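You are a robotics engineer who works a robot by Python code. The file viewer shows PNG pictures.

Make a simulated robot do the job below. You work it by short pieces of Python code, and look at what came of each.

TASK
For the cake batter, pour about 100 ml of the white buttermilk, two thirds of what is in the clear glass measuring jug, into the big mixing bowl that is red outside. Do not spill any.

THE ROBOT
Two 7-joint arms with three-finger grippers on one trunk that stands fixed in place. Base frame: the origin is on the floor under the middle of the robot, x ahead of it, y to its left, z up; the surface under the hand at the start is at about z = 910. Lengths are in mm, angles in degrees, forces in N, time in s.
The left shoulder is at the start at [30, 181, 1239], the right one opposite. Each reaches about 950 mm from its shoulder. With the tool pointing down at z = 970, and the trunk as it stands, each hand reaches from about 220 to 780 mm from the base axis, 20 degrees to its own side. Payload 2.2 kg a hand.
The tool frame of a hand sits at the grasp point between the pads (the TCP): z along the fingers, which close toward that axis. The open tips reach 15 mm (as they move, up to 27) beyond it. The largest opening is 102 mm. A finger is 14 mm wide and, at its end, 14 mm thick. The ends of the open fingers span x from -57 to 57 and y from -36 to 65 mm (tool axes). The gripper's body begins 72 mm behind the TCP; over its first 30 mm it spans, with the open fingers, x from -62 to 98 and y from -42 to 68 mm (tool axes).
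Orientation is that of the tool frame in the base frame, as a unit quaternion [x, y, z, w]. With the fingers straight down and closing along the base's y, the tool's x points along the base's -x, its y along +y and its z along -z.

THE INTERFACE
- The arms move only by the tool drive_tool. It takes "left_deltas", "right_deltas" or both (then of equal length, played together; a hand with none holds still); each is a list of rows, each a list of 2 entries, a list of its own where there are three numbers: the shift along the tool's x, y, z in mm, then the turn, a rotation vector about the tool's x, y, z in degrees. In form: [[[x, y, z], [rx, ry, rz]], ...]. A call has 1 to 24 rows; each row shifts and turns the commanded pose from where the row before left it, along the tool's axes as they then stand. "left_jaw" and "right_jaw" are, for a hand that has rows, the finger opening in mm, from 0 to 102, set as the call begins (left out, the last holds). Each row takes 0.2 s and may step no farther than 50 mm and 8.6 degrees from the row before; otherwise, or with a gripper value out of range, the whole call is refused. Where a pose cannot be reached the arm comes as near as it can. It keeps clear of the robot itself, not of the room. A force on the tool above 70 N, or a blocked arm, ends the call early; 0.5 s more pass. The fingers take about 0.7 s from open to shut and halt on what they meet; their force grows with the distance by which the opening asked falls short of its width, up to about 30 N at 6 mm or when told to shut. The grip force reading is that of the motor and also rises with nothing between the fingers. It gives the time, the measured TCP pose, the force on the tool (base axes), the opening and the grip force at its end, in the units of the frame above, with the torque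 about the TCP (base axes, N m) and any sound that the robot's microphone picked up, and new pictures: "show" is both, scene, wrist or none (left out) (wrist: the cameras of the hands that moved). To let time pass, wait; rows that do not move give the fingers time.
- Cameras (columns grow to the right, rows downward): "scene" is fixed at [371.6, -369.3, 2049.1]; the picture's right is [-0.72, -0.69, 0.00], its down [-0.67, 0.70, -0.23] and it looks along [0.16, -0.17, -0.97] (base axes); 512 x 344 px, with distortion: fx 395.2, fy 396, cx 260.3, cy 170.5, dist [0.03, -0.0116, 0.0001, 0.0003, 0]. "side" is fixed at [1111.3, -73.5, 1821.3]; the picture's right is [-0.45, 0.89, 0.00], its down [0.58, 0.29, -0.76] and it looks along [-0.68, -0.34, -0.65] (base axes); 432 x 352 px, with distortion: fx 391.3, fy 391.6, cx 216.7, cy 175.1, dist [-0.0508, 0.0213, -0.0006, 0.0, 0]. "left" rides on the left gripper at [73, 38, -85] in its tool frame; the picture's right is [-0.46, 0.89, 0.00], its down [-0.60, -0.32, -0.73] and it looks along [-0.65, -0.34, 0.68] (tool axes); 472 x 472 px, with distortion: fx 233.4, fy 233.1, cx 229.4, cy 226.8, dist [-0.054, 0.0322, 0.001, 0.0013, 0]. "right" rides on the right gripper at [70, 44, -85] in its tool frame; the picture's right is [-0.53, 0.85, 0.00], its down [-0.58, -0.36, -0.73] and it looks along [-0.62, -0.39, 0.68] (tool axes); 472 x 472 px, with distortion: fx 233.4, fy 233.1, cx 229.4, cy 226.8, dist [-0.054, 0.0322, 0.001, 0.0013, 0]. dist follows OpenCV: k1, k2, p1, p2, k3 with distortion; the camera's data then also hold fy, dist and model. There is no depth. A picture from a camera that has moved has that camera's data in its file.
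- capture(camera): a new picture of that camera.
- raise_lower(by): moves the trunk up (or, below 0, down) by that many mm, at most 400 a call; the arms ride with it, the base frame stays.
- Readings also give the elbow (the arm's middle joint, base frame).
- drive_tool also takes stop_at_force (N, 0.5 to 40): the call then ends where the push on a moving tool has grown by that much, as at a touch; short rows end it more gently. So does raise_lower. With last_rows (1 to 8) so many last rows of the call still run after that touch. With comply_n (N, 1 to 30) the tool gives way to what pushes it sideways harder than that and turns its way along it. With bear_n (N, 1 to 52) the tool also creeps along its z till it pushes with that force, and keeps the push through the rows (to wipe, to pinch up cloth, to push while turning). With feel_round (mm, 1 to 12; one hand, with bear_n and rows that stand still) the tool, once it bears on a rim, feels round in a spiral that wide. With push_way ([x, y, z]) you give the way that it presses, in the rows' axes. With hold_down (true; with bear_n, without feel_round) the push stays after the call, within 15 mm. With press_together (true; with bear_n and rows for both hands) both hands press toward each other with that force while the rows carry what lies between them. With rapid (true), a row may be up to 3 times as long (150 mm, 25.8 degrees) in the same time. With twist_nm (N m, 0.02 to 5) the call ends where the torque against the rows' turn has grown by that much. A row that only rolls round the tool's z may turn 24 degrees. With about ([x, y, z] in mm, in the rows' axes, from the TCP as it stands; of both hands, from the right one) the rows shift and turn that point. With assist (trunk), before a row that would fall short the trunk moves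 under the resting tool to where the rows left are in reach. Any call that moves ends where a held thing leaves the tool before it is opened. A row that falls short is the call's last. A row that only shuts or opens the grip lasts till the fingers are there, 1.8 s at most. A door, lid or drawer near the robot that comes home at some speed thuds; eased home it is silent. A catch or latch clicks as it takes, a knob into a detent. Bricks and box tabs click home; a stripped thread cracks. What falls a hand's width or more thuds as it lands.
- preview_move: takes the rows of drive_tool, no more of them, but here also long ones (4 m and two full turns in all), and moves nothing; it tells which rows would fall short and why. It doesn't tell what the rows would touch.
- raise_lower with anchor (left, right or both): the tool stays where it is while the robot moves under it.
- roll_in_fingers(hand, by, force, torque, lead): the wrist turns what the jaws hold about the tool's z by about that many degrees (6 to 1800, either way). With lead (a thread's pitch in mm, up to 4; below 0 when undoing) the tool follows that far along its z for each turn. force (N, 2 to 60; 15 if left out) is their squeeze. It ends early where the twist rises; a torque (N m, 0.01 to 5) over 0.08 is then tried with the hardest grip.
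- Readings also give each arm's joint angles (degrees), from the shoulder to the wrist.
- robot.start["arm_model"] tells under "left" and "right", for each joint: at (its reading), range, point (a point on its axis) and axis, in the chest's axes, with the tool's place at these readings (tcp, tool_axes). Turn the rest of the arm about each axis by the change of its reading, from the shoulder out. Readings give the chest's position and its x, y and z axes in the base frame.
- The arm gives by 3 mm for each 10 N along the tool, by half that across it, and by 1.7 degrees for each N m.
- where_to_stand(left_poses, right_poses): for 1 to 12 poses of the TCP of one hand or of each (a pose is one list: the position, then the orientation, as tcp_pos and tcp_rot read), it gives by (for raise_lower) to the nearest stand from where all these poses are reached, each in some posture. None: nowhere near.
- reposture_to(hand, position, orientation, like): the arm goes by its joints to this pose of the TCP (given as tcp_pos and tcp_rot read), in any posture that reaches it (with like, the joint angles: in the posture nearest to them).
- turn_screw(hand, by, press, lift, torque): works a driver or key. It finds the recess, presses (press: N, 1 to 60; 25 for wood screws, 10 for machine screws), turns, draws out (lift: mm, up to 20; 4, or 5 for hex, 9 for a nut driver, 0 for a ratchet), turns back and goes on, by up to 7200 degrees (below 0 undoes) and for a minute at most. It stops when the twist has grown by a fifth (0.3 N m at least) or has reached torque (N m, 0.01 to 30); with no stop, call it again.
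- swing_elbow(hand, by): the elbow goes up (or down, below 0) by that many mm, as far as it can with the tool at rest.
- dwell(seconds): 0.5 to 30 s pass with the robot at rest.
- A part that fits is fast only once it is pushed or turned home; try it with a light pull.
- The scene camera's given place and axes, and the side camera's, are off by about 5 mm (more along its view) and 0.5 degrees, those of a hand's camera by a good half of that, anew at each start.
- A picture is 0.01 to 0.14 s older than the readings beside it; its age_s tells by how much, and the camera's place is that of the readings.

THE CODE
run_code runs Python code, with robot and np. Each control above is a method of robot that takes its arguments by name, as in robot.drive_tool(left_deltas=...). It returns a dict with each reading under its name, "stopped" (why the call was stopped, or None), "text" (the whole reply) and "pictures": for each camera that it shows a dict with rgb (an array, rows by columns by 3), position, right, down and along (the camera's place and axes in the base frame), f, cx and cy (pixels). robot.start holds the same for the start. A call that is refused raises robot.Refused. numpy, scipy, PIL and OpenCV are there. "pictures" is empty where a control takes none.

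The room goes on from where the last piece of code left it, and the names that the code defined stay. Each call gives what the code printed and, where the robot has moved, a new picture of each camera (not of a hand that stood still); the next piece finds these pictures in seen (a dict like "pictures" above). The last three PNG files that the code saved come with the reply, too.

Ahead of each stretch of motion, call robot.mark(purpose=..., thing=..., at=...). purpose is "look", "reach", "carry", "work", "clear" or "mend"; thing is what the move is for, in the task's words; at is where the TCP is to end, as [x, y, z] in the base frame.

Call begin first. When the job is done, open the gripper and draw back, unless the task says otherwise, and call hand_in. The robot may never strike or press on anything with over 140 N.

Request:
begin()

```text
The code runs in /workdir/runs/start0.
time: 0.0
left_tcp_pos: [528.4, -22.5, 1261.6]
left_tcp_rot: [0.0, 1.0, 0.001, -0.001]
left_wrist_force: [0.0, -0.9, 0.7]
left_ft_torque: [0.02, -0.05, 0.0]
left_opening: 100.1
left_grasp_force: 0.0
left_joint angles: [-29.2, 30.4, 7.9, 77.7, -18.1, 74.7, 35.7]
left_elbow: [243.2, 167.9, 1547.2]
right_tcp_pos: [360.4, -483.6, 1335.0]
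right_tcp_rot: [0.0, 1.0, 0.001, -0.001]
right_wrist_force: [0.0, 0.6, 0.7]
right_ft_torque: [-0.01, -0.01, 0.03]
right_opening: 99.6
right_grasp_force: 0.1
right_joint angles: [27.6, -8.7, 12.6, 85.4, -17.9, 81.3, -26.4]
right_elbow: [51.5, -319.8, 1581.4]
trunk travel left (down, up): [-323.0, 217.0]
chest position: [3.3, -2.0, 1238.9]
chest axes: [[1.0, 0.0002, -0.0025], [-0.0002, 1.0, 0.0015], [0.0025, -0.0015, 1.0]]
at 0 s; pictures: scene, right, left, side
```

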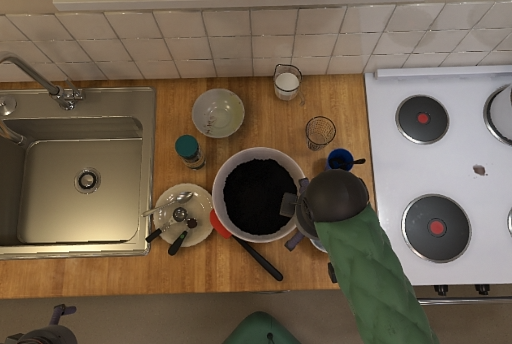

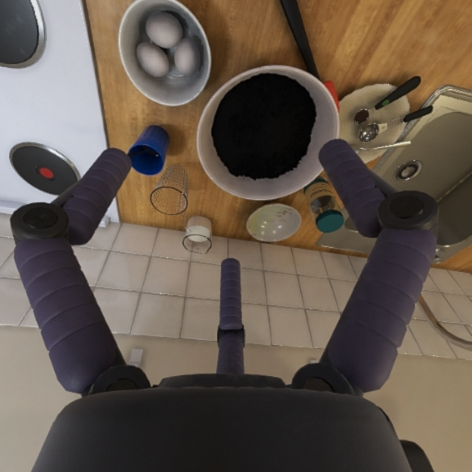

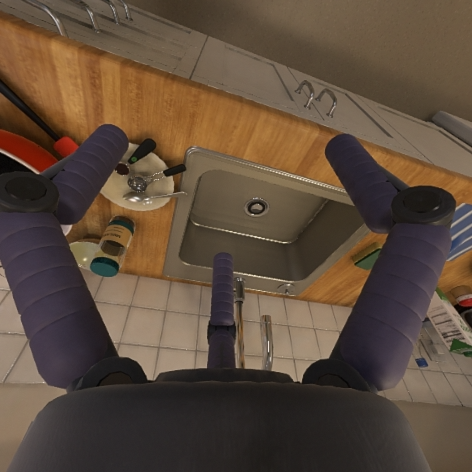

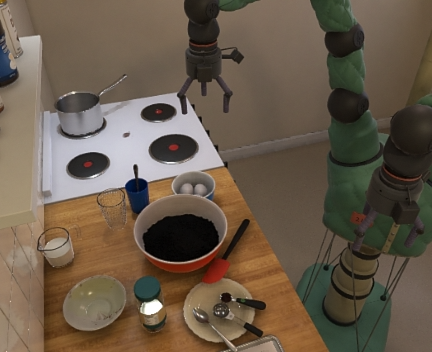

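```python
from PIL import Image
import cv2
S=robot.start
print(S.keys())
for k,p in S['pictures'].items():
    print(k,{a:b for a,b in p.items() if a!='rgb'},p['rgb'].shape)
print(S['arm_model'])
def crop(p,box,sc,name):
    im=Image.fromarray(p['rgb'] if isinstance(p,dict) else p).crop(box)
    im=im.resize((im.width*sc,im.height*sc),Image.BICUBIC); im.save(name)
P=S['pictures']
crop(P['scene'],(240,45,360,165),8,'a.png')
crop(P['side'],(20,175,140,295),8,'b.png')
crop(P['right'],(130,150,250,270),8,'c.png')
```

```text
dict_keys(['stopped', 'text', 'time', 'left_tcp_pos', 'left_tcp_rot', 'left_wrist_force', 'left_ft_torque', 'left_opening', 'left_grasp_force', 'left_joint angles', 'left_elbow', 'right_tcp_pos', 'right_tcp_rot', 'right_wrist_force', 'right_ft_torque', 'right_opening', 'right_grasp_force', 'right_joint angles', 'right_elbow', 'trunk travel left (down, up)', 'chest position', 'chest axes', 'pictures', 'arm_model'])
scene {'position': array([ 371.6, -369.3, 2049.1]), 'right': array([-0.7235, -0.6903,  0.    ]), 'down': array([-0.672 ,  0.7043, -0.2288]), 'along': array([ 0.1579, -0.1655, -0.9735]), 'f': 395.2, 'cx': 260.3, 'cy': 170.5, 'fy': 396.0, 'dist': array([ 0.03  , -0.0116,  0.0001,  0.0003,  0.    ]), 'model': 'radial', 'age_s': 0.018} (344, 512, 3)
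right {'position': array([ 289.1, -440.1, 1419.8]), 'right': array([0.5333, 0.846 , 0.0022]), 'down': array([ 0.5775, -0.3659,  0.7298]), 'along': array([ 0.6181, -0.3879, -0.6837]), 'f': 233.4, 'cx': 229.4, 'cy': 226.8, 'fy': 233.1, 'dist': array([-0.054 ,  0.0322,  0.001 ,  0.0013,  0.    ]), 'model': 'radial', 'age_s': 0.028} (472, 472, 3)
left {'position': array([ 455.4,   14.6, 1345.1]), 'right': array([4.638e-01, 8.860e-01, 1.000e-04]), 'down': array([ 0.6052, -0.3169,  0.7303]), 'along': array([ 0.6471, -0.3386, -0.6832]), 'f': 233.4, 'cx': 229.4, 'cy': 226.8, 'fy': 233.1, 'dist': array([-0.054 ,  0.0322,  0.001 ,  0.0013,  0.    ]), 'model': 'radial', 'age_s': 0.02} (472, 472, 3)
side {'position': array([1111.3,  -73.5, 1821.3]), 'right': array([-0.4501,  0.893 ,  0.    ]), 'down': array([ 0.5767,  0.2907, -0.7635]), 'along': array([-0.6818, -0.3436, -0.6458]), 'f': 391.3, 'cx': 216.7, 'cy': 175.1, 'fy': 391.6, 'dist': array([-0.0508,  0.0213, -0.0006,  0.    ,  0.    ]), 'model': 'radial', 'age_s': 0.026} (352, 432, 3)
{'left': {'at': [-29.23, 30.44, 7.88, 77.73, -18.09, 74.73, 35.67], 'range': [[-129.0, 129.0], [-84.0, 118.0], [-26.0, 95.0], [2.0, 147.0], [-164.0, 164.0], [-115.0, 115.0], [-172.0, 172.0]], 'point': [[27.3, 125.4, -156.1], [26.9, 183.0, 1.1], [109.3, 195.1, 168.8], [236.2, 170.7, 309.4], [337.5, 112.5, 315.7], [521.9, -19.8, 254.8], [522.2, -19.9, 184.8]], 'axis': [[-0.0023, 0.3443, 0.9389], [0.489, 0.8194, -0.2992], [0.489, 0.8194, -0.2992], [0.489, 0.8194, -0.2992], [-0.7847, 0.563, 0.2592], [0.5831, 0.8124, 0.0008], [-0.004, 0.0019, 1.0]], 'slides': [False, False, False, False, False, False, False], 'tcp': [522.8, -20.2, 26.3], 'tool_axes': [[-1.0, -0.0001, -0.004], [-0.0001, 1.0, -0.0019], [0.004, -0.0019, -1.0]]}, 'right': {'at': [27.63, -8.66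, 12.64, 85.42, -17.87, 81.33, -26.38], 'range': [[-129.0, 129.0], [-84.0, 118.0], [-26.0, 95.0], [2.0, 147.0], [-164.0, 164.0], [-115.0, 115.0], [-172.0, 172.0]], 'point': [[27.3, -122.2, -155.8], [26.9, -179.4, 1.7], [1.5, -230.4, 180.0], [46.2, -315.5, 345.1], [143.8, -376.9, 364.7], [352.1, -480.1, 330.3], [352.4, -480.2, 260.3]], 'axis': [[0.0023, 0.3415, -0.9399], [0.463, 0.8327, 0.3037], [0.463, 0.8327, 0.3037], [0.463, 0.8327, 0.3037], [0.8863, -0.4394, -0.1464], [0.4442, 0.8959, 0.0001], [0.004, -0.0018, -1.0]], 'slides': [False, False, False, False, False, False, False], 'tcp': [353.0, -480.5, 101.8], 'tool_axes': [[-1.0, -0.0002, -0.004], [-0.0002, 1.0, -0.0018], [0.004, -0.0018, -1.0]]}}
at 0 s; pictures: a.png, b.png, c.png
```

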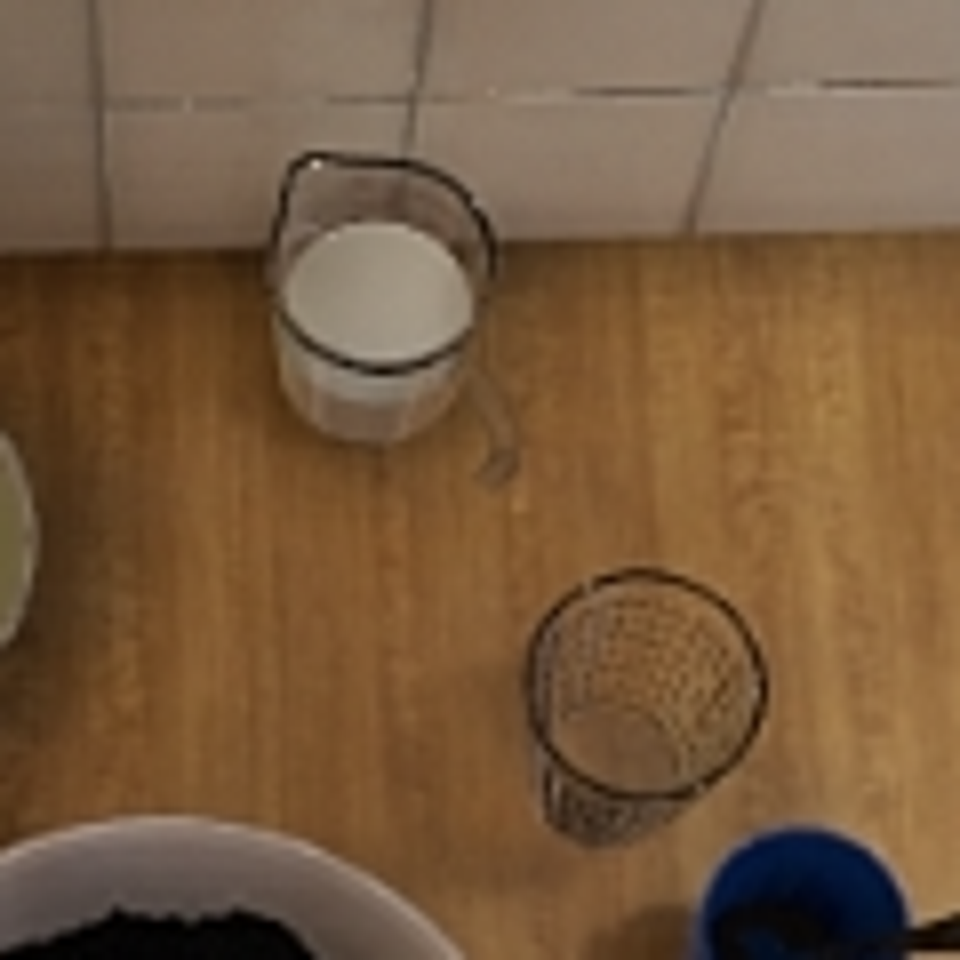

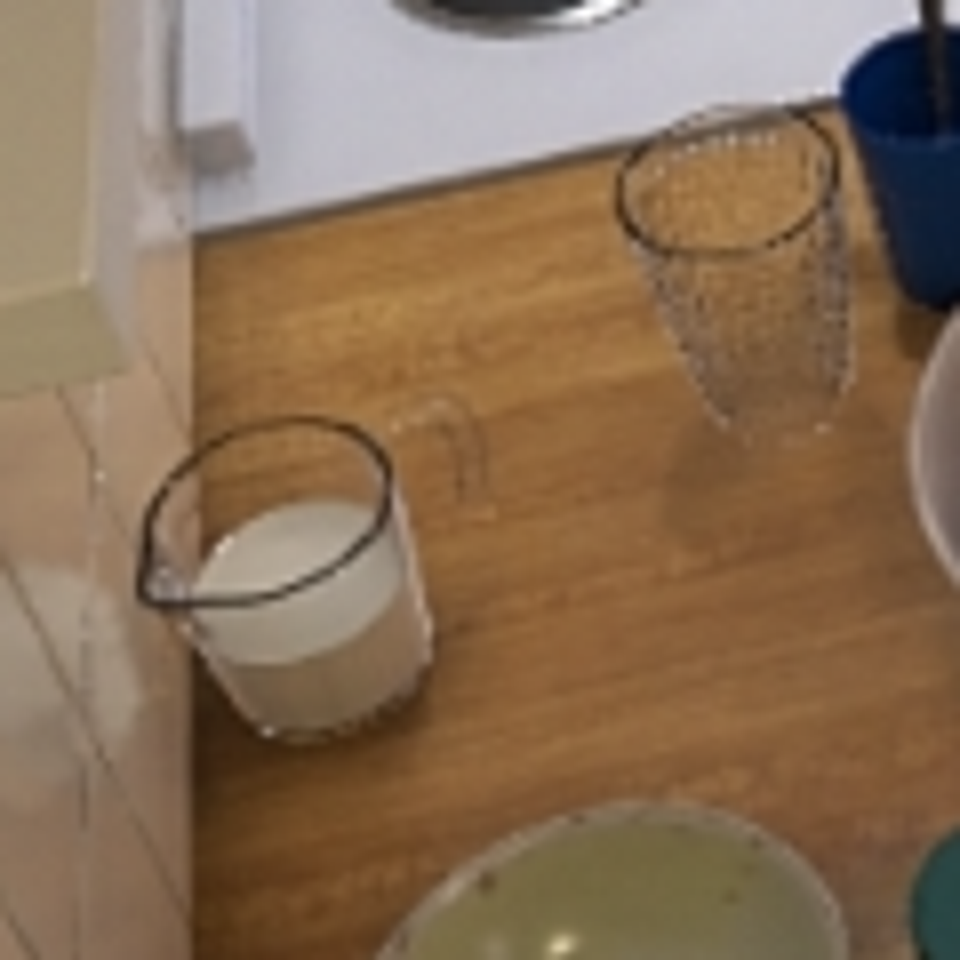

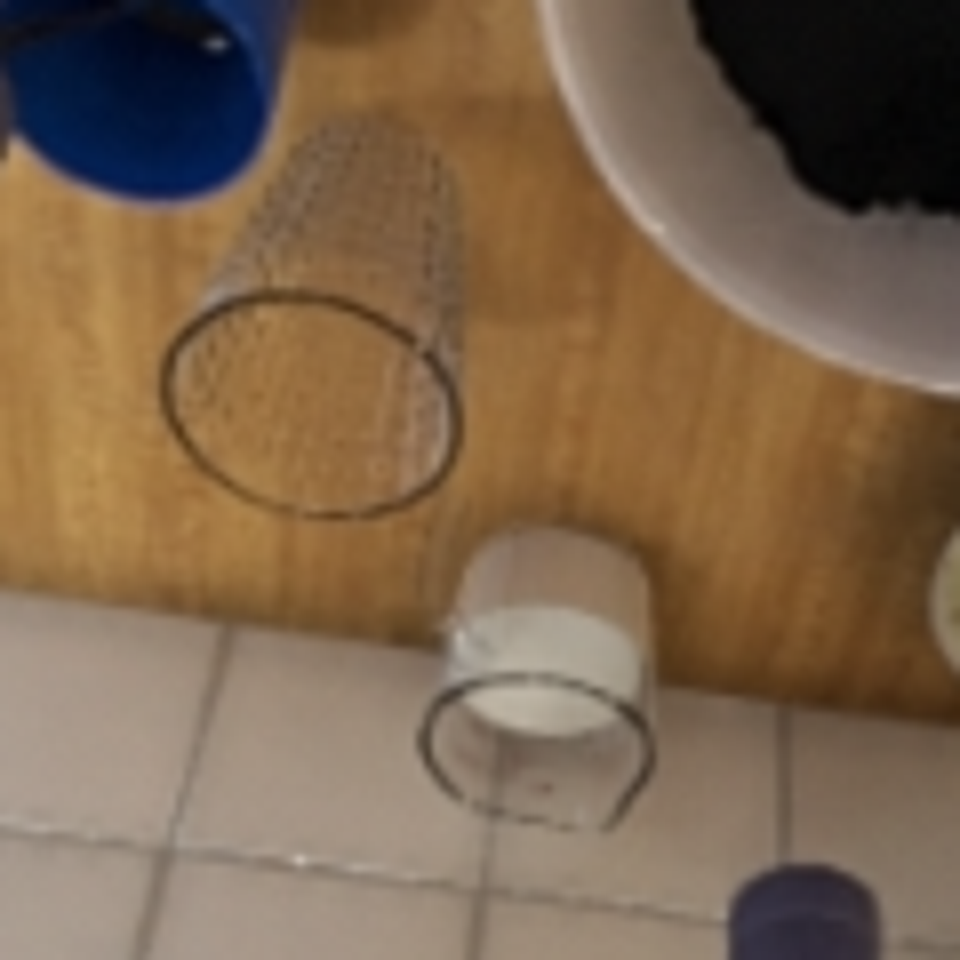

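```python
from scipy.spatial.transform import Rotation as Rot
from scipy.optimize import least_squares
np.set_printoptions(precision=2,suppress=True,linewidth=160)
def Kd(p): return np.array([[p['f'],0,p['cx']],[0,p.get('fy',p['f']),p['cy']],[0,0,1.]]),np.array(p['dist'],float)
def Rc(p): return np.array([p['right'],p['down'],p['along']],float)
def proj(p,X):
    X=np.atleast_2d(np.array(X,float)); K,d=Kd(p)
    Xc=(X-p['position'])@Rc(p).T
    x=Xc[:,0]/Xc[:,2]; y=Xc[:,1]/Xc[:,2]; r2=x*x+y*y
    k=1+d[0]*r2+d[1]*r2*r2+d[4]*r2**3
    xd=x*k+2*d[2]*x*y+d[3]*(r2+2*x*x); yd=y*k+d[2]*(r2+2*y*y)+2*d[3]*x*y
    return np.c_[K[0,0]*xd+K[0,2],K[1,1]*yd+K[1,2]]
def ray(p,uv):
    K,d=Kd(p); n=cv2.undistortPoints(np.array(uv,float).reshape(-1,1,2),K,d).reshape(-1,2)
    v=np.c_[n,np.ones(len(n))]@Rc(p); return v/np.linalg.norm(v,axis=1)[:,None]
def onz(p,uv,z):
    v=ray(p,uv); t=(z-p['position'][2])/v[:,2]; return p['position']+v*t[:,None]
def tri(obs):
    A=np.zeros((3,3));b=np.zeros(3)
    for p,uv in obs:
        v=ray(p,uv)[0];M=np.eye(3)-np.outer(v,v);A+=M;b+=M@p['position']
    X=np.linalg.solve(A,b)
    return X,[np.round(proj(p,X)[0]-uv,1) for p,uv in obs]
def cap(c,n=8):
    ims=[]
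    for i in range(n):
        r=robot.capture(camera=c); p=r['pictures'][c]; ims.append(p['rgb'].astype(float))
    p=dict(p); p['f32']=np.mean(ims,0); p['rgb']=np.clip(p['f32']+.5,0,255).astype(np.uint8); return p
A0={c:cap(c) for c in ['scene','side','right','left']}
def uc(box,sc,x,y): return np.array([box[0]+(x+.5)/sc-.5,box[1]+(y+.5)/sc-.5])
a=lambda x,y:uc((240,45),8,x,y); b=lambda x,y:uc((20,175),8,x,y); c=lambda x,y:uc((130,150),8,x,y)
print('spout',tri([(A0['scene'],a(303,157)),(A0['side'],b(143,598))]))
print('rim c',tri([(A0['scene'],a(383,267)),(A0['side'],b(270,510)),(A0['right'],c(537,750))]))
print('milk c',tri([(A0['scene'],a(379,310)),(A0['side'],b(298,583)),(A0['right'],c(547,670))]))
print('glass rim',tri([(A0['scene'],a(647,684)),(A0['side'],b(728,180)),(A0['right'],c(312,405))]))
crop(A0['scene'],(265,55,315,115),16,'a.png')
crop(A0['side'],(30,215,90,275),16,'b.png')
crop(A0['right'],(170,205,225,260),16,'c.png')
```

```text
spout (array([ 728.71, -816.28,  984.4 ]), [array([-0.1,  0.5]), array([-0.5, -0.1])])
rim c (array([ 680.57, -800.85,  991.14]), [array([-1.5, -0.4]), array([-0.1, -0.8]), array([-0.9, -0.9])])
milk c (array([ 681.17, -802.1 ,  951.59]), [array([-1.7, -0.1]), array([-0.3, -0.8]), array([-1.1, -0.8])])
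glass rim (array([ 499.92, -736.21, 1022.21]), [array([-1.4,  0.2]), array([-0.2, -0.2]), array([-1.5, -0.3])])
at 0 s; pictures: a.png, b.png, c.png
```

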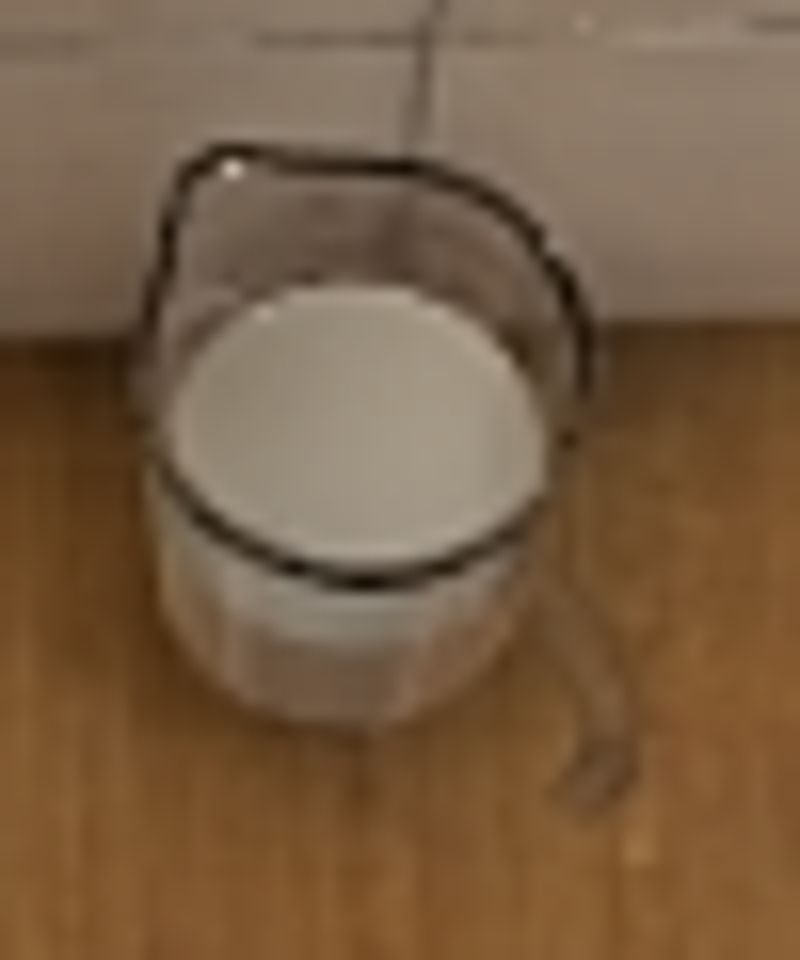

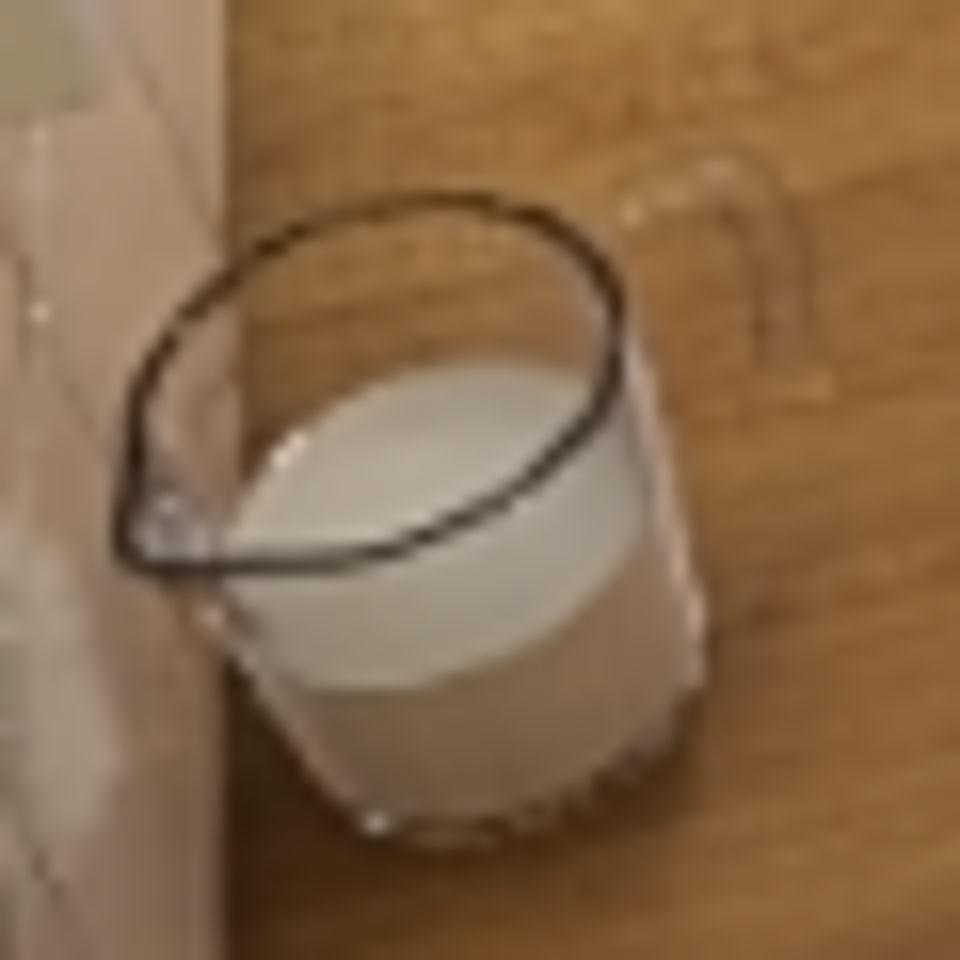

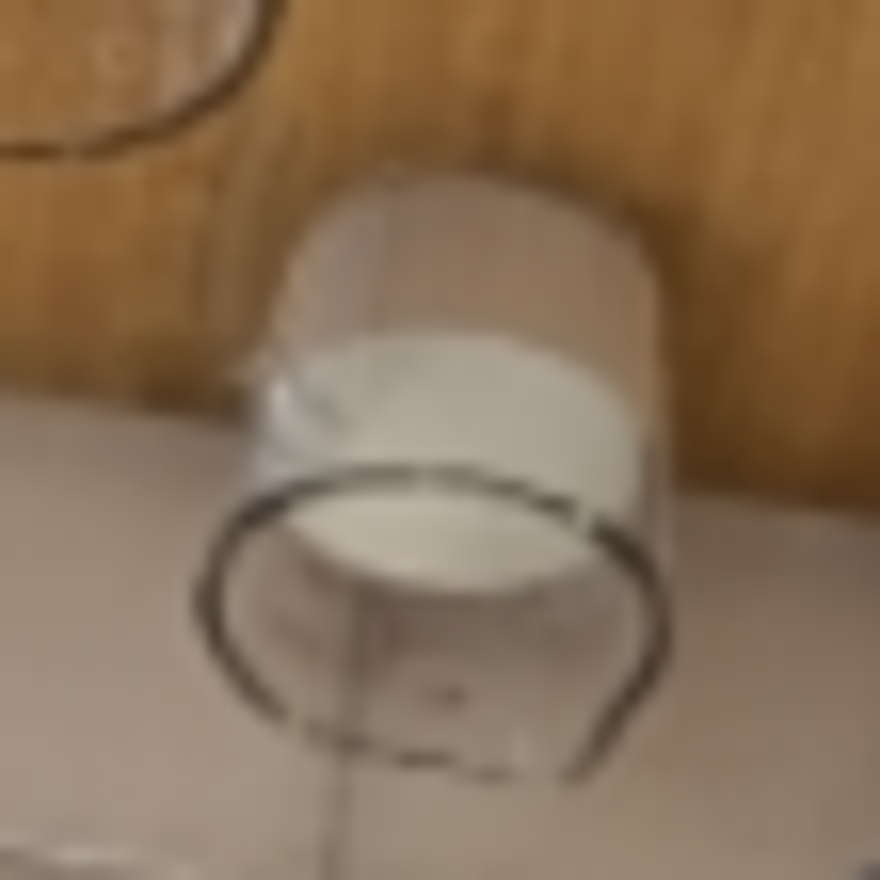

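```python
crop(A0['side'],(160,0,270,125),8,'a.png')
crop(A0['side'],(0,0,432,352),3,'b.png')
crop(A0['right'],(0,0,472,472),2,'c.png')
print('wall scene',onz(A0['scene'],[a(0,254),a(950,232),[100,79.5]],910))
print('wall side',onz(A0['side'],[b(192,240),b(192,950)],910))
print('wall right',onz(A0['right'],[c(0,590),c(950,722)],910))
```

```text
wall scene [[ 812.02 -736.83  910.  ]
 [ 549.17 -999.71  910.  ]
 [1117.65 -428.63  910.  ]]
wall side [[  545.76 -1006.22   910.  ]
 [  797.01  -752.26   910.  ]]
wall right [[ 566.54 -988.2   910.  ]
 [ 839.17 -709.58  910.  ]]
at 0 s; pictures: a.png, b.png, c.png
```

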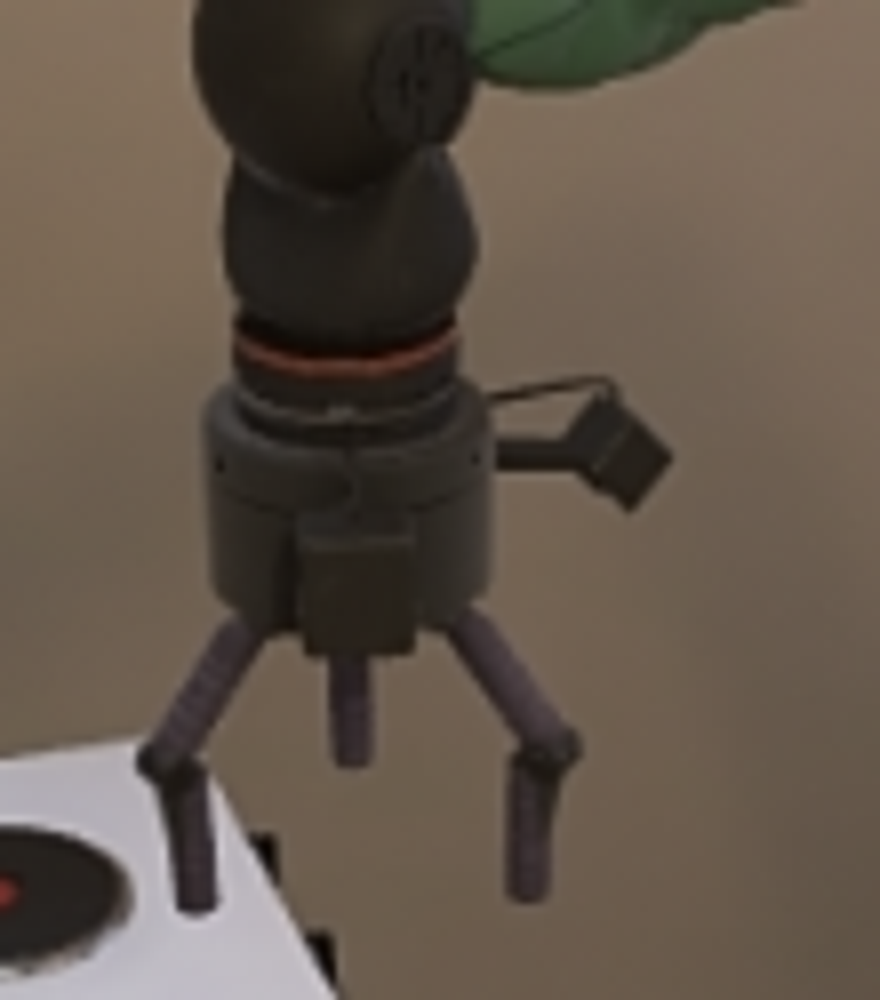

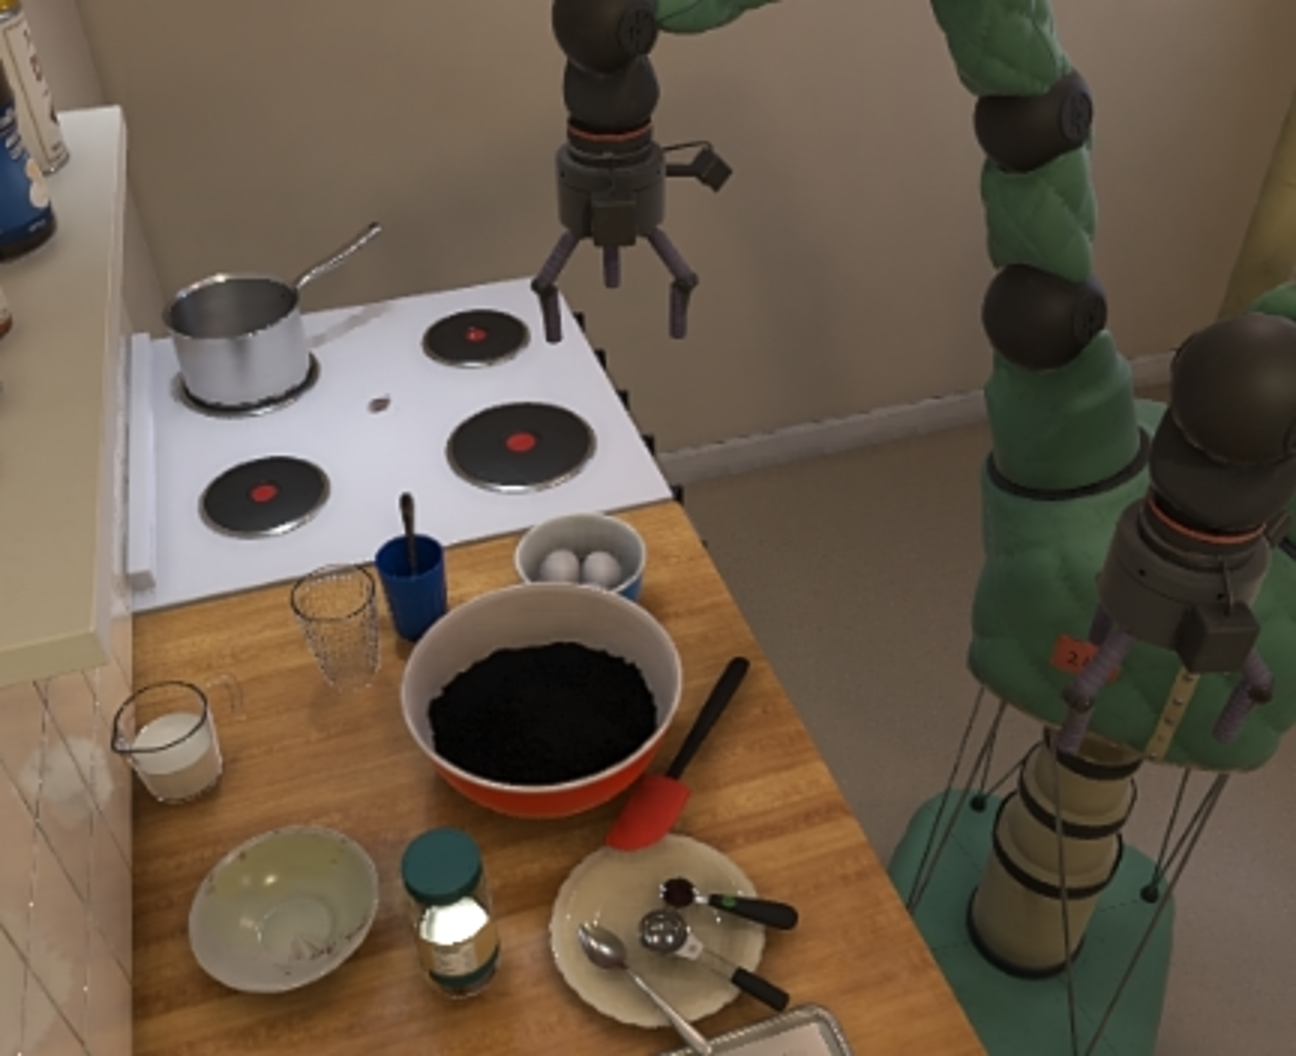

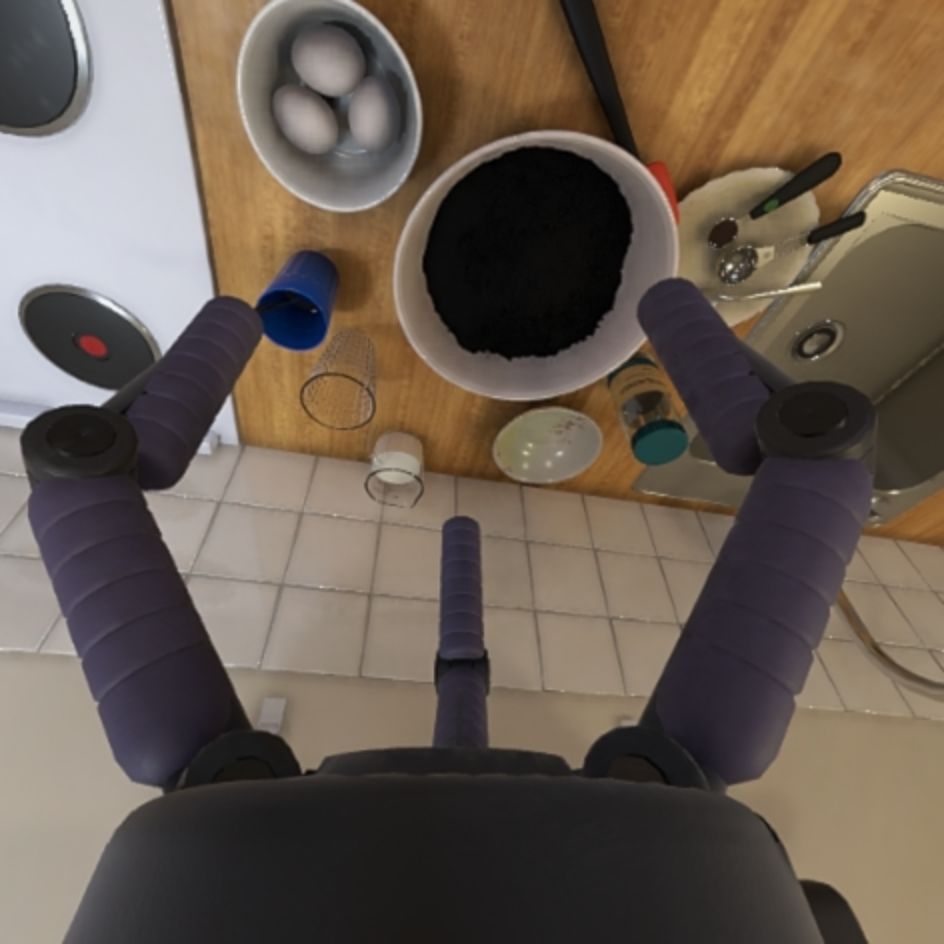

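```python
from scipy import ndimage as ni
def blob(p,uv,rad,fn):
    im=p['f32']; u,v=int(round(uv[0])),int(round(uv[1]))
    y0,x0=max(v-rad,0),max(u-rad,0)
    w=fn(im[y0:v+rad+1,x0:u+rad+1]); lo=np.percentile(w,20); hi=np.percentile(w,97)
    m=w>(lo+hi)/2; l,n=ni.label(m); k=l[v-y0,u-x0]
    if k==0: k=np.argmax(np.bincount(l.ravel())[1:])+1
    m=ni.binary_dilation(ni.binary_fill_holes(l==k)); ww=np.clip((w-lo-.25*(hi-lo))/(.5*(hi-lo)),0,1)*m
    cy,cx=ni.center_of_mass(ww); return np.array([x0+cx,y0+cy])
red=lambda i:i[...,0]-i[...,1]; teal=lambda i:np.clip((i[...,1]-i[...,0])/(i.sum(-1)+10),-.05,.15)
F={'dot1':{'scene':((423,118),9,red),'side':((87.6,164),8,red),'right':((46,173),13,red)},
'dot2':{'scene':((437,227),11,red),'side':((173,147),8,red)},
'lid':{'scene':((186,146),16,teal),'side':((147,287),18,teal),'right':((329,221),19,teal),'left':((104,267),20,teal)},
'green':{'side':((243,300.5),4,lambda i:i[...,1]-i[...,0]),'right':((385.3,102.3),6,lambda i:i[...,1]-i[...,0]),'left':((134,159),6,lambda i:i[...,1]-i[...,0])}}
FO={}
for k,v in F.items():
    FO[k]={cn:blob(A0[cn],*q) for cn,q in v.items()}
    print(k,FO[k],tri([(A0[cn],uv) for cn,uv in FO[k].items()]))
crop(A0['scene'],(60,90,380,290),4,'a.png')
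crop(A0['left'],(0,100,320,300),4,'b.png')
```

```text
dot1 {'scene': array([422.43, 118.03]), 'side': array([ 87.43, 163.91]), 'right': array([ 46.08, 172.47])} (array([  315.41, -1015.6 ,   916.5 ]), [array([-1., -0.]), array([-0.3, -0.1]), array([-1.3, -0.6])])
dot2 {'scene': array([436.43, 227.23]), 'side': array([173.2 , 146.94])} (array([  80.39, -785.55,  916.29]), [array([-0.2,  0.5]), array([-0.4, -0.1])])
lid {'scene': array([186.4 , 145.92]), 'side': array([146.66, 288.57]), 'right': array([329.71, 220.92]), 'left': array([104.  , 266.67])} (array([ 723.  , -449.49, 1049.73]), [array([-1.6,  0.2]), array([-0.2, -1.9]), array([-2. , -1.2]), array([1.5, 0.5])])
green {'side': array([242.51, 300.54]), 'right': array([385.11, 101.86]), 'left': array([133.59, 158.56])} (array([ 584.98, -265.37,  932.41]), [array([-0.3, -0.9]), array([-0.4, -1.4]), array([1.9, 1.3])])
at 0 s; pictures: a.png, b.png
```

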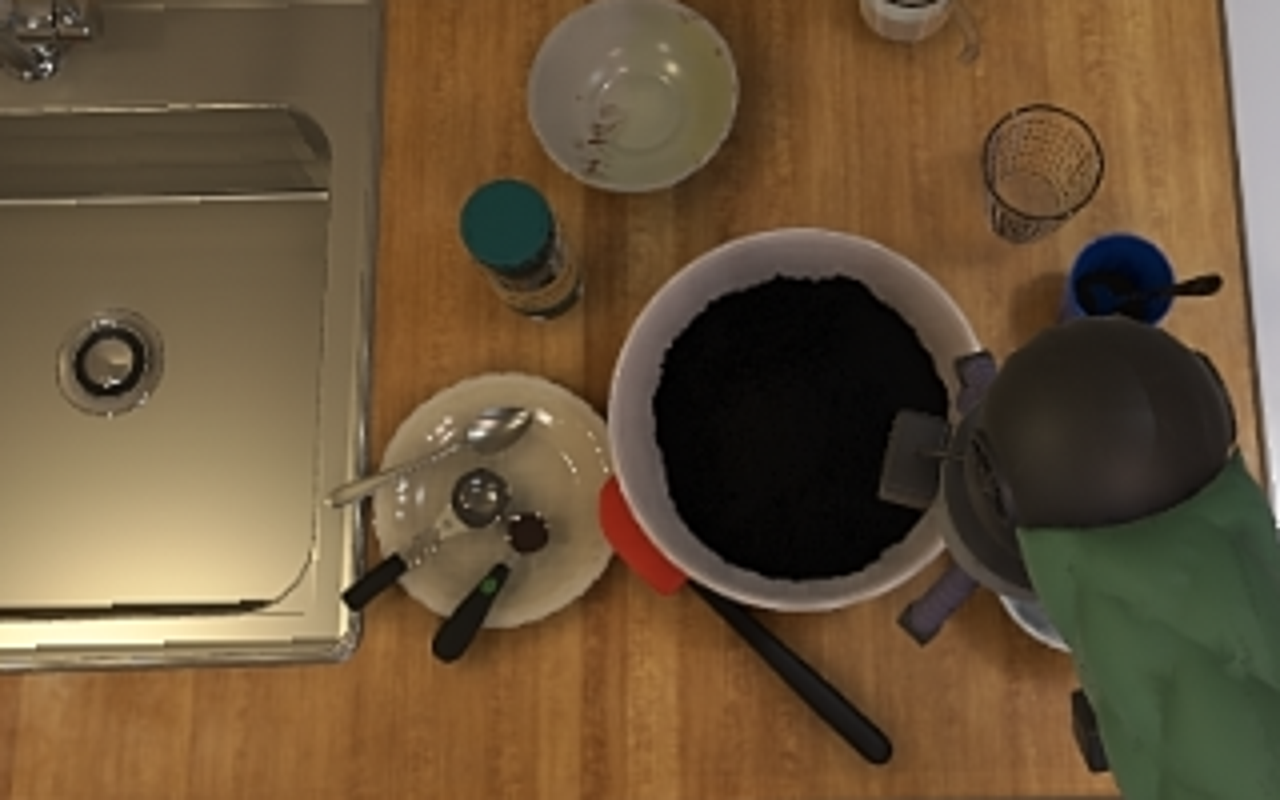

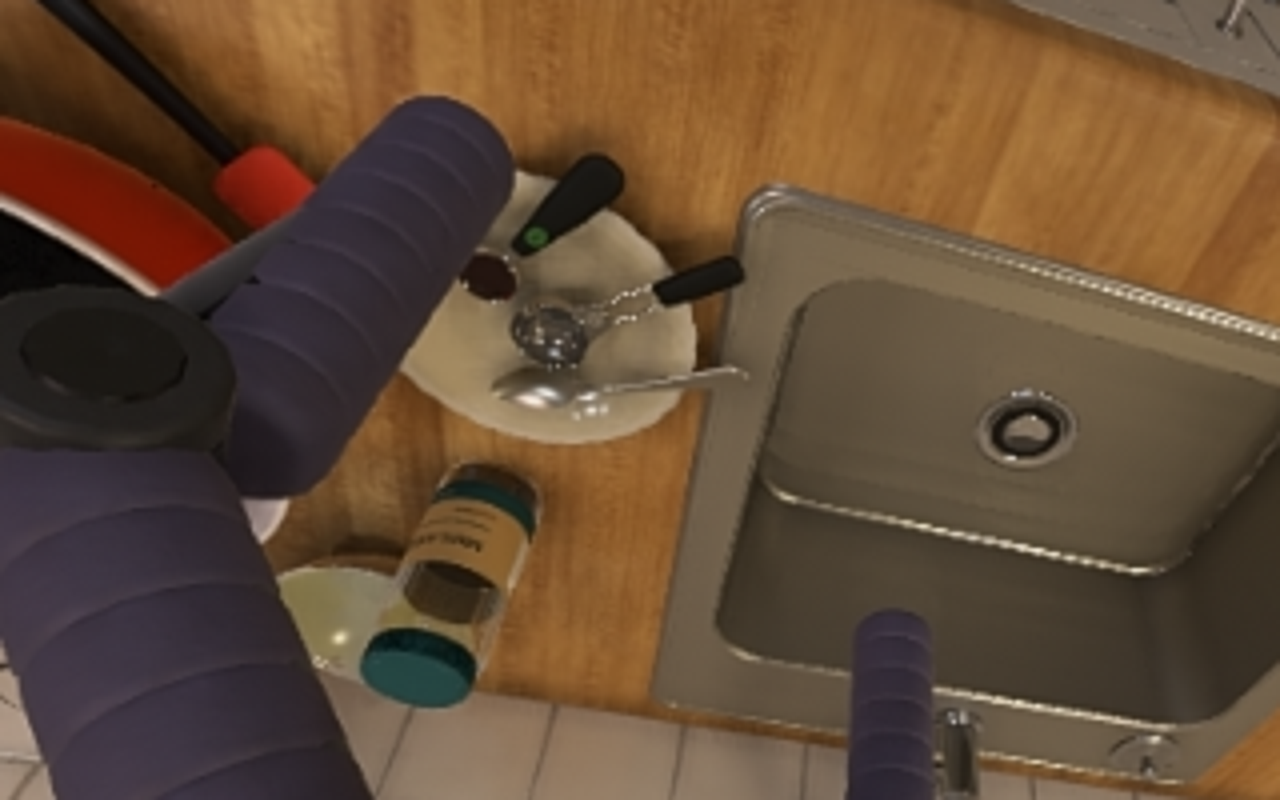

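```python
def circ(C,r,th): return np.c_[C[0]+r*np.cos(th),C[1]+r*np.sin(th),np.full(len(th),C[2])]
def samp(img,uv): return ni.map_coordinates(img,[uv[...,1],uv[...,0]],order=3,mode='nearest')
def gray(p): return p['f32'].mean(-1) if 'f32' in p else p['rgb'].astype(float).mean(-1)
def trace(p,C,r,th,mode,w=2.5,img=None,minc=6):
    g=gray(p) if img is None else img
    u=proj(p,circ(C,r,th)); t=proj(p,circ(C,r,th+1e-3))-u; t/=np.linalg.norm(t,axis=1)[:,None]
    n=np.c_[t[:,1],-t[:,0]]; o=proj(p,circ(C,r+1,th))-u; n*=np.sign((n*o).sum(1))[:,None]
    s=np.arange(-w,w+.01,.05); U=u[:,None]+n[:,None]*s[None,:,None]
    if mode=='dark': sc=(samp(g,U+1.5*n[:,None])+samp(g,U-1.5*n[:,None]))/2-samp(g,U)
    elif mode=='fall': sc=samp(g,U-.7*n[:,None])-samp(g,U+.7*n[:,None])
    elif mode=='rise': sc=-samp(g,U-.7*n[:,None])+samp(g,U+.7*n[:,None])
    k=sc.argmax(1); ok=(sc.max(1)>minc)&(k>0)&(k<len(s)-1)
    return U[np.arange(len(k)),k][ok]
def cres(p,C,r,uv):
    X=onz(p,uv,C[2]); th=np.arctan2(X[:,1]-C[1],X[:,0]-C[0])
    u=proj(p,circ(C,r,th)); t=proj(p,circ(C,r,th+1e-3))-u; t/=np.linalg.norm(t,axis=1)[:,None]
    return (uv-u)[:,0]*t[:,1]-(uv-u)[:,1]*t[:,0]
def adj(p,d):
    q=dict(p); R0=Rc(p); R=Rot.from_rotvec(np.radians(d[3:6])).as_matrix()@R0
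    q['position']=p['position']+d[:3]@R0; q['right'],q['down'],q['along']=R; return q
s4=lambda x,y:uc((60,90),4,x,y); l4=lambda x,y:uc((0,100),4,x,y)
FO['green']['scene']=blob(A0['scene'],s4(490,586),4,lambda i:i[...,1]-i[...,0])
dk=lambda i:-i[...,1]
FO['brown']={'scene':s4(527,532),'left':l4(489,276),'side':uc((0,0),3,678,892),'right':uc((0,0),2,723,232)}
FO['drain']={'scene':s4(110,362),'left':l4(1026,431),'right':uc((0,0),2,817,342)}
FO.pop('lid',None)
def Tq(r,h='right'): return np.array(r[h+'_tcp_pos'],float),Rot.from_quat(r[h+'_tcp_rot']).as_matrix()
p0,R0=Tq(S)
tips=np.array([[58*np.cos(t),58*np.sin(t),13] for t in np.radians([90,210,330])])
print((proj(A0['side'],p0+tips@R0.T)-[160,0]+.5)*8)
cams=['scene','side','right','left']
CI={'jug':[680.6,-800.8,991,40],'tum':[500,-736,1022,40],'bowl':[510,-495,1025,122]}
print(tri([(A0['scene'],s4(802,420)),(A0['side'],uc((0,0),3,542,688)),(A0['right'],uc((0,0),2,537,272))]))
D={cn:np.zeros(6) for cn in cams}
def BA(CO):
    fk=list(FO); ck=list(CO)
    x0=np.r_[np.concatenate([D[cn] for cn in cams]),np.concatenate([tri([(A0[cn],uv) for cn,uv in FO[k].items()])[0] for k in fk]),np.array([CI[k] for k in ck]).ravel()]
    def f(x):
        Q={cn:adj(A0[cn],x[6*i:6*i+6]) for i,cn in enumerate(cams)}; r=[]
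        for i,cn in enumerate(cams):
            sg=np.array([3,3,5,.3,.3,.3])*(1 if i<2 else .55); r.append(x[6*i:6*i+6]/sg)
        for j,k in enumerate(fk):
            for cn,uv in FO[k].items(): r.append((proj(Q[cn],x[24+3*j:27+3*j])[0]-uv)/.3)
        o=24+3*len(fk)
        for j,k in enumerate(ck):
            for cn,uv in CO[k].items(): r.append(cres(Q[cn],x[o+4*j:o+4*j+3],x[o+4*j+3],uv)/.6)
        return np.concatenate(r)
    s=least_squares(f,x0,loss='soft_l1'); x=s.x
    for i,cn in enumerate(cams): D[cn]=x[6*i:6*i+6]
    o=24+3*len(fk)
    for j,k in enumerate(ck): CI[k]=x[o+4*j:o+4*j+4]
    print(s.cost,len(s.fun),D,CI,{k:x[24+3*j:27+3*j] for j,k in enumerate(fk)})
BA({})
for it,w in enumerate([3,2]):
    Q={cn:adj(A0[cn],D[cn]) for cn in cams}
    CO={'jug':{cn:trace(Q[cn],CI['jug'],CI['jug'][3],np.radians(np.arange(25,300,8.)),'dark',w) for cn in cams[:3]},
        'tum':{cn:trace(Q[cn],CI['tum'],CI['tum'][3],np.radians(np.arange(0,360,8.)),'dark',w) for cn in cams[:3]},
        'bowl':{cn:trace(Q[cn],CI['bowl'],CI['bowl'][3],np.radians(np.arange(0,360,8.)),'fall',w*2,img=A0[cn]['f32'][...,2],minc=15) for cn in cams[:3]}}
    BA(CO)
Q={cn:adj(A0[cn],D[cn]) for cn in cams}
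def over(p,box,sc,name,lines=(),pts=(),gain=1):
    im=Image.fromarray(np.clip(p['rgb']*float(gain),0,255).astype(np.uint8)).crop(box); im=np.array(im.resize((im.width*sc,im.height*sc),Image.BICUBIC))
    cols=[(0,255,0),(255,0,0),(0,200,255),(255,255,0),(255,0,255)]
    for i,L in enumerate(lines):
        u=(proj(p,L)-box[:2]+.5)*sc-.5; cv2.polylines(im,[np.round(u*16).astype(np.int32)],False,cols[i%5],1,cv2.LINE_AA,4)
    for u in pts:
        u=(np.array(u)-box[:2]+.5)*sc-.5; cv2.circle(im,(int(u[0]),int(u[1])),2,(255,0,0),-1)
    Image.fromarray(im).save(name)
TH=np.linspace(0,2*np.pi,90)
L=[circ(v,v[3],TH) for v in CI.values()]
over(Q['scene'],(190,50,380,250),5,'a.png',L);over(Q['side'],(20,160,240,290),5,'b.png',L);over(Q['right'],(130,50,350,270),4,'c.png',L)
```

```text
[[534.81 899.4 ]
 [205.49 910.08]
 [361.08 765.3 ]]
(array([ 497.33, -493.15,  999.89]), [array([-1.9,  1.4]), array([1.2, 0.1]), array([-4.2,  2.8])])
4.555237334515644 56 {'scene': array([-0.66,  0.21, -3.51,  0.13,  0.25,  0.11]), 'side': array([-0.56, -0.71,  4.8 , -0.08, -0.03,  0.01]), 'right': array([-0.46, -1.08, -0.61, -0.07,  0.04,  0.13]), 'left': array([ 0.63,  1.06,  1.65,  0.11, -0.04,  0.01])} {'jug': [680.6, -800.8, 991, 40], 'tum': [500, -736, 1022, 40], 'bowl': [510, -495, 1025, 122]} {'dot1': array([  316.28, -1008.99,   922.07]), 'dot2': array([  84.96, -779.39,  924.07]), 'green': array([ 583.71, -265.91,  933.88]), 'brown': array([ 591.29, -309.28,  928.19]), 'drain': array([ 984.27, -156.28,  743.81])}
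134.62524106166967 404 {'scene': array([ 0.42, -0.57, -5.37,  0.11,  0.3 ,  0.05]), 'side': array([ 1.06, -1.43,  7.5 ,  0.05,  0.1 , -0.06]), 'right': array([-0.4 , -1.17,  0.52, -0.11,  0.08,  0.01]), 'left': array([ 0.91,  1.35,  1.83,  0.12, -0.08,  0.02])} {'jug': array([ 680.41, -798.44,  992.93,   40.6 ]), 'tum': array([ 500.61, -733.4 , 1024.2 ,   39.81]), 'bowl': array([ 500.48, -494.14, 1020.68,  127.84])} {'dot1': array([  315.91, -1012.5 ,   917.51]), 'dot2': array([  83.3 , -782.39,  918.33]), 'green': array([ 584.77, -266.28,  933.08]), 'brown': array([ 592.32, -309.68,  927.36]), 'drain': array([ 987.34, -156.4 ,  741.45])}
26.15861020922417 413 {'scene': array([-0.53, -0.45, -4.23,  0.1 ,  0.27, -0.  ]), 'side': array([ 0.74, -1.95,  7.36,  0.08,  0.07, -0.09]), 'right': array([-0.66, -1.23,  0.25, -0.07,  0.03,  0.05]), 'left': array([ 0.98,  1.26,  2.09,  0.14, -0.07,  0.01])} {'jug': array([ 680.52, -797.8 ,  993.73,   40.62]), 'tum': array([ 500.64, -732.75, 1025.2 ,   39.84]), 'bowl': array([ 500.32, -494.11, 1020.95,  127.97])} {'dot1': array([  316.37, -1011.04,   918.95]), 'dot2': array([  84.2 , -781.16,  919.3 ]), 'green': array([ 584.89, -266.12,  933.16]), 'brown': array([ 592.43, -309.51,  927.47]), 'drain': array([ 986.86, -156.39,  742.33])}
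at 0 s; pictures: a.png, b.png, c.png
```

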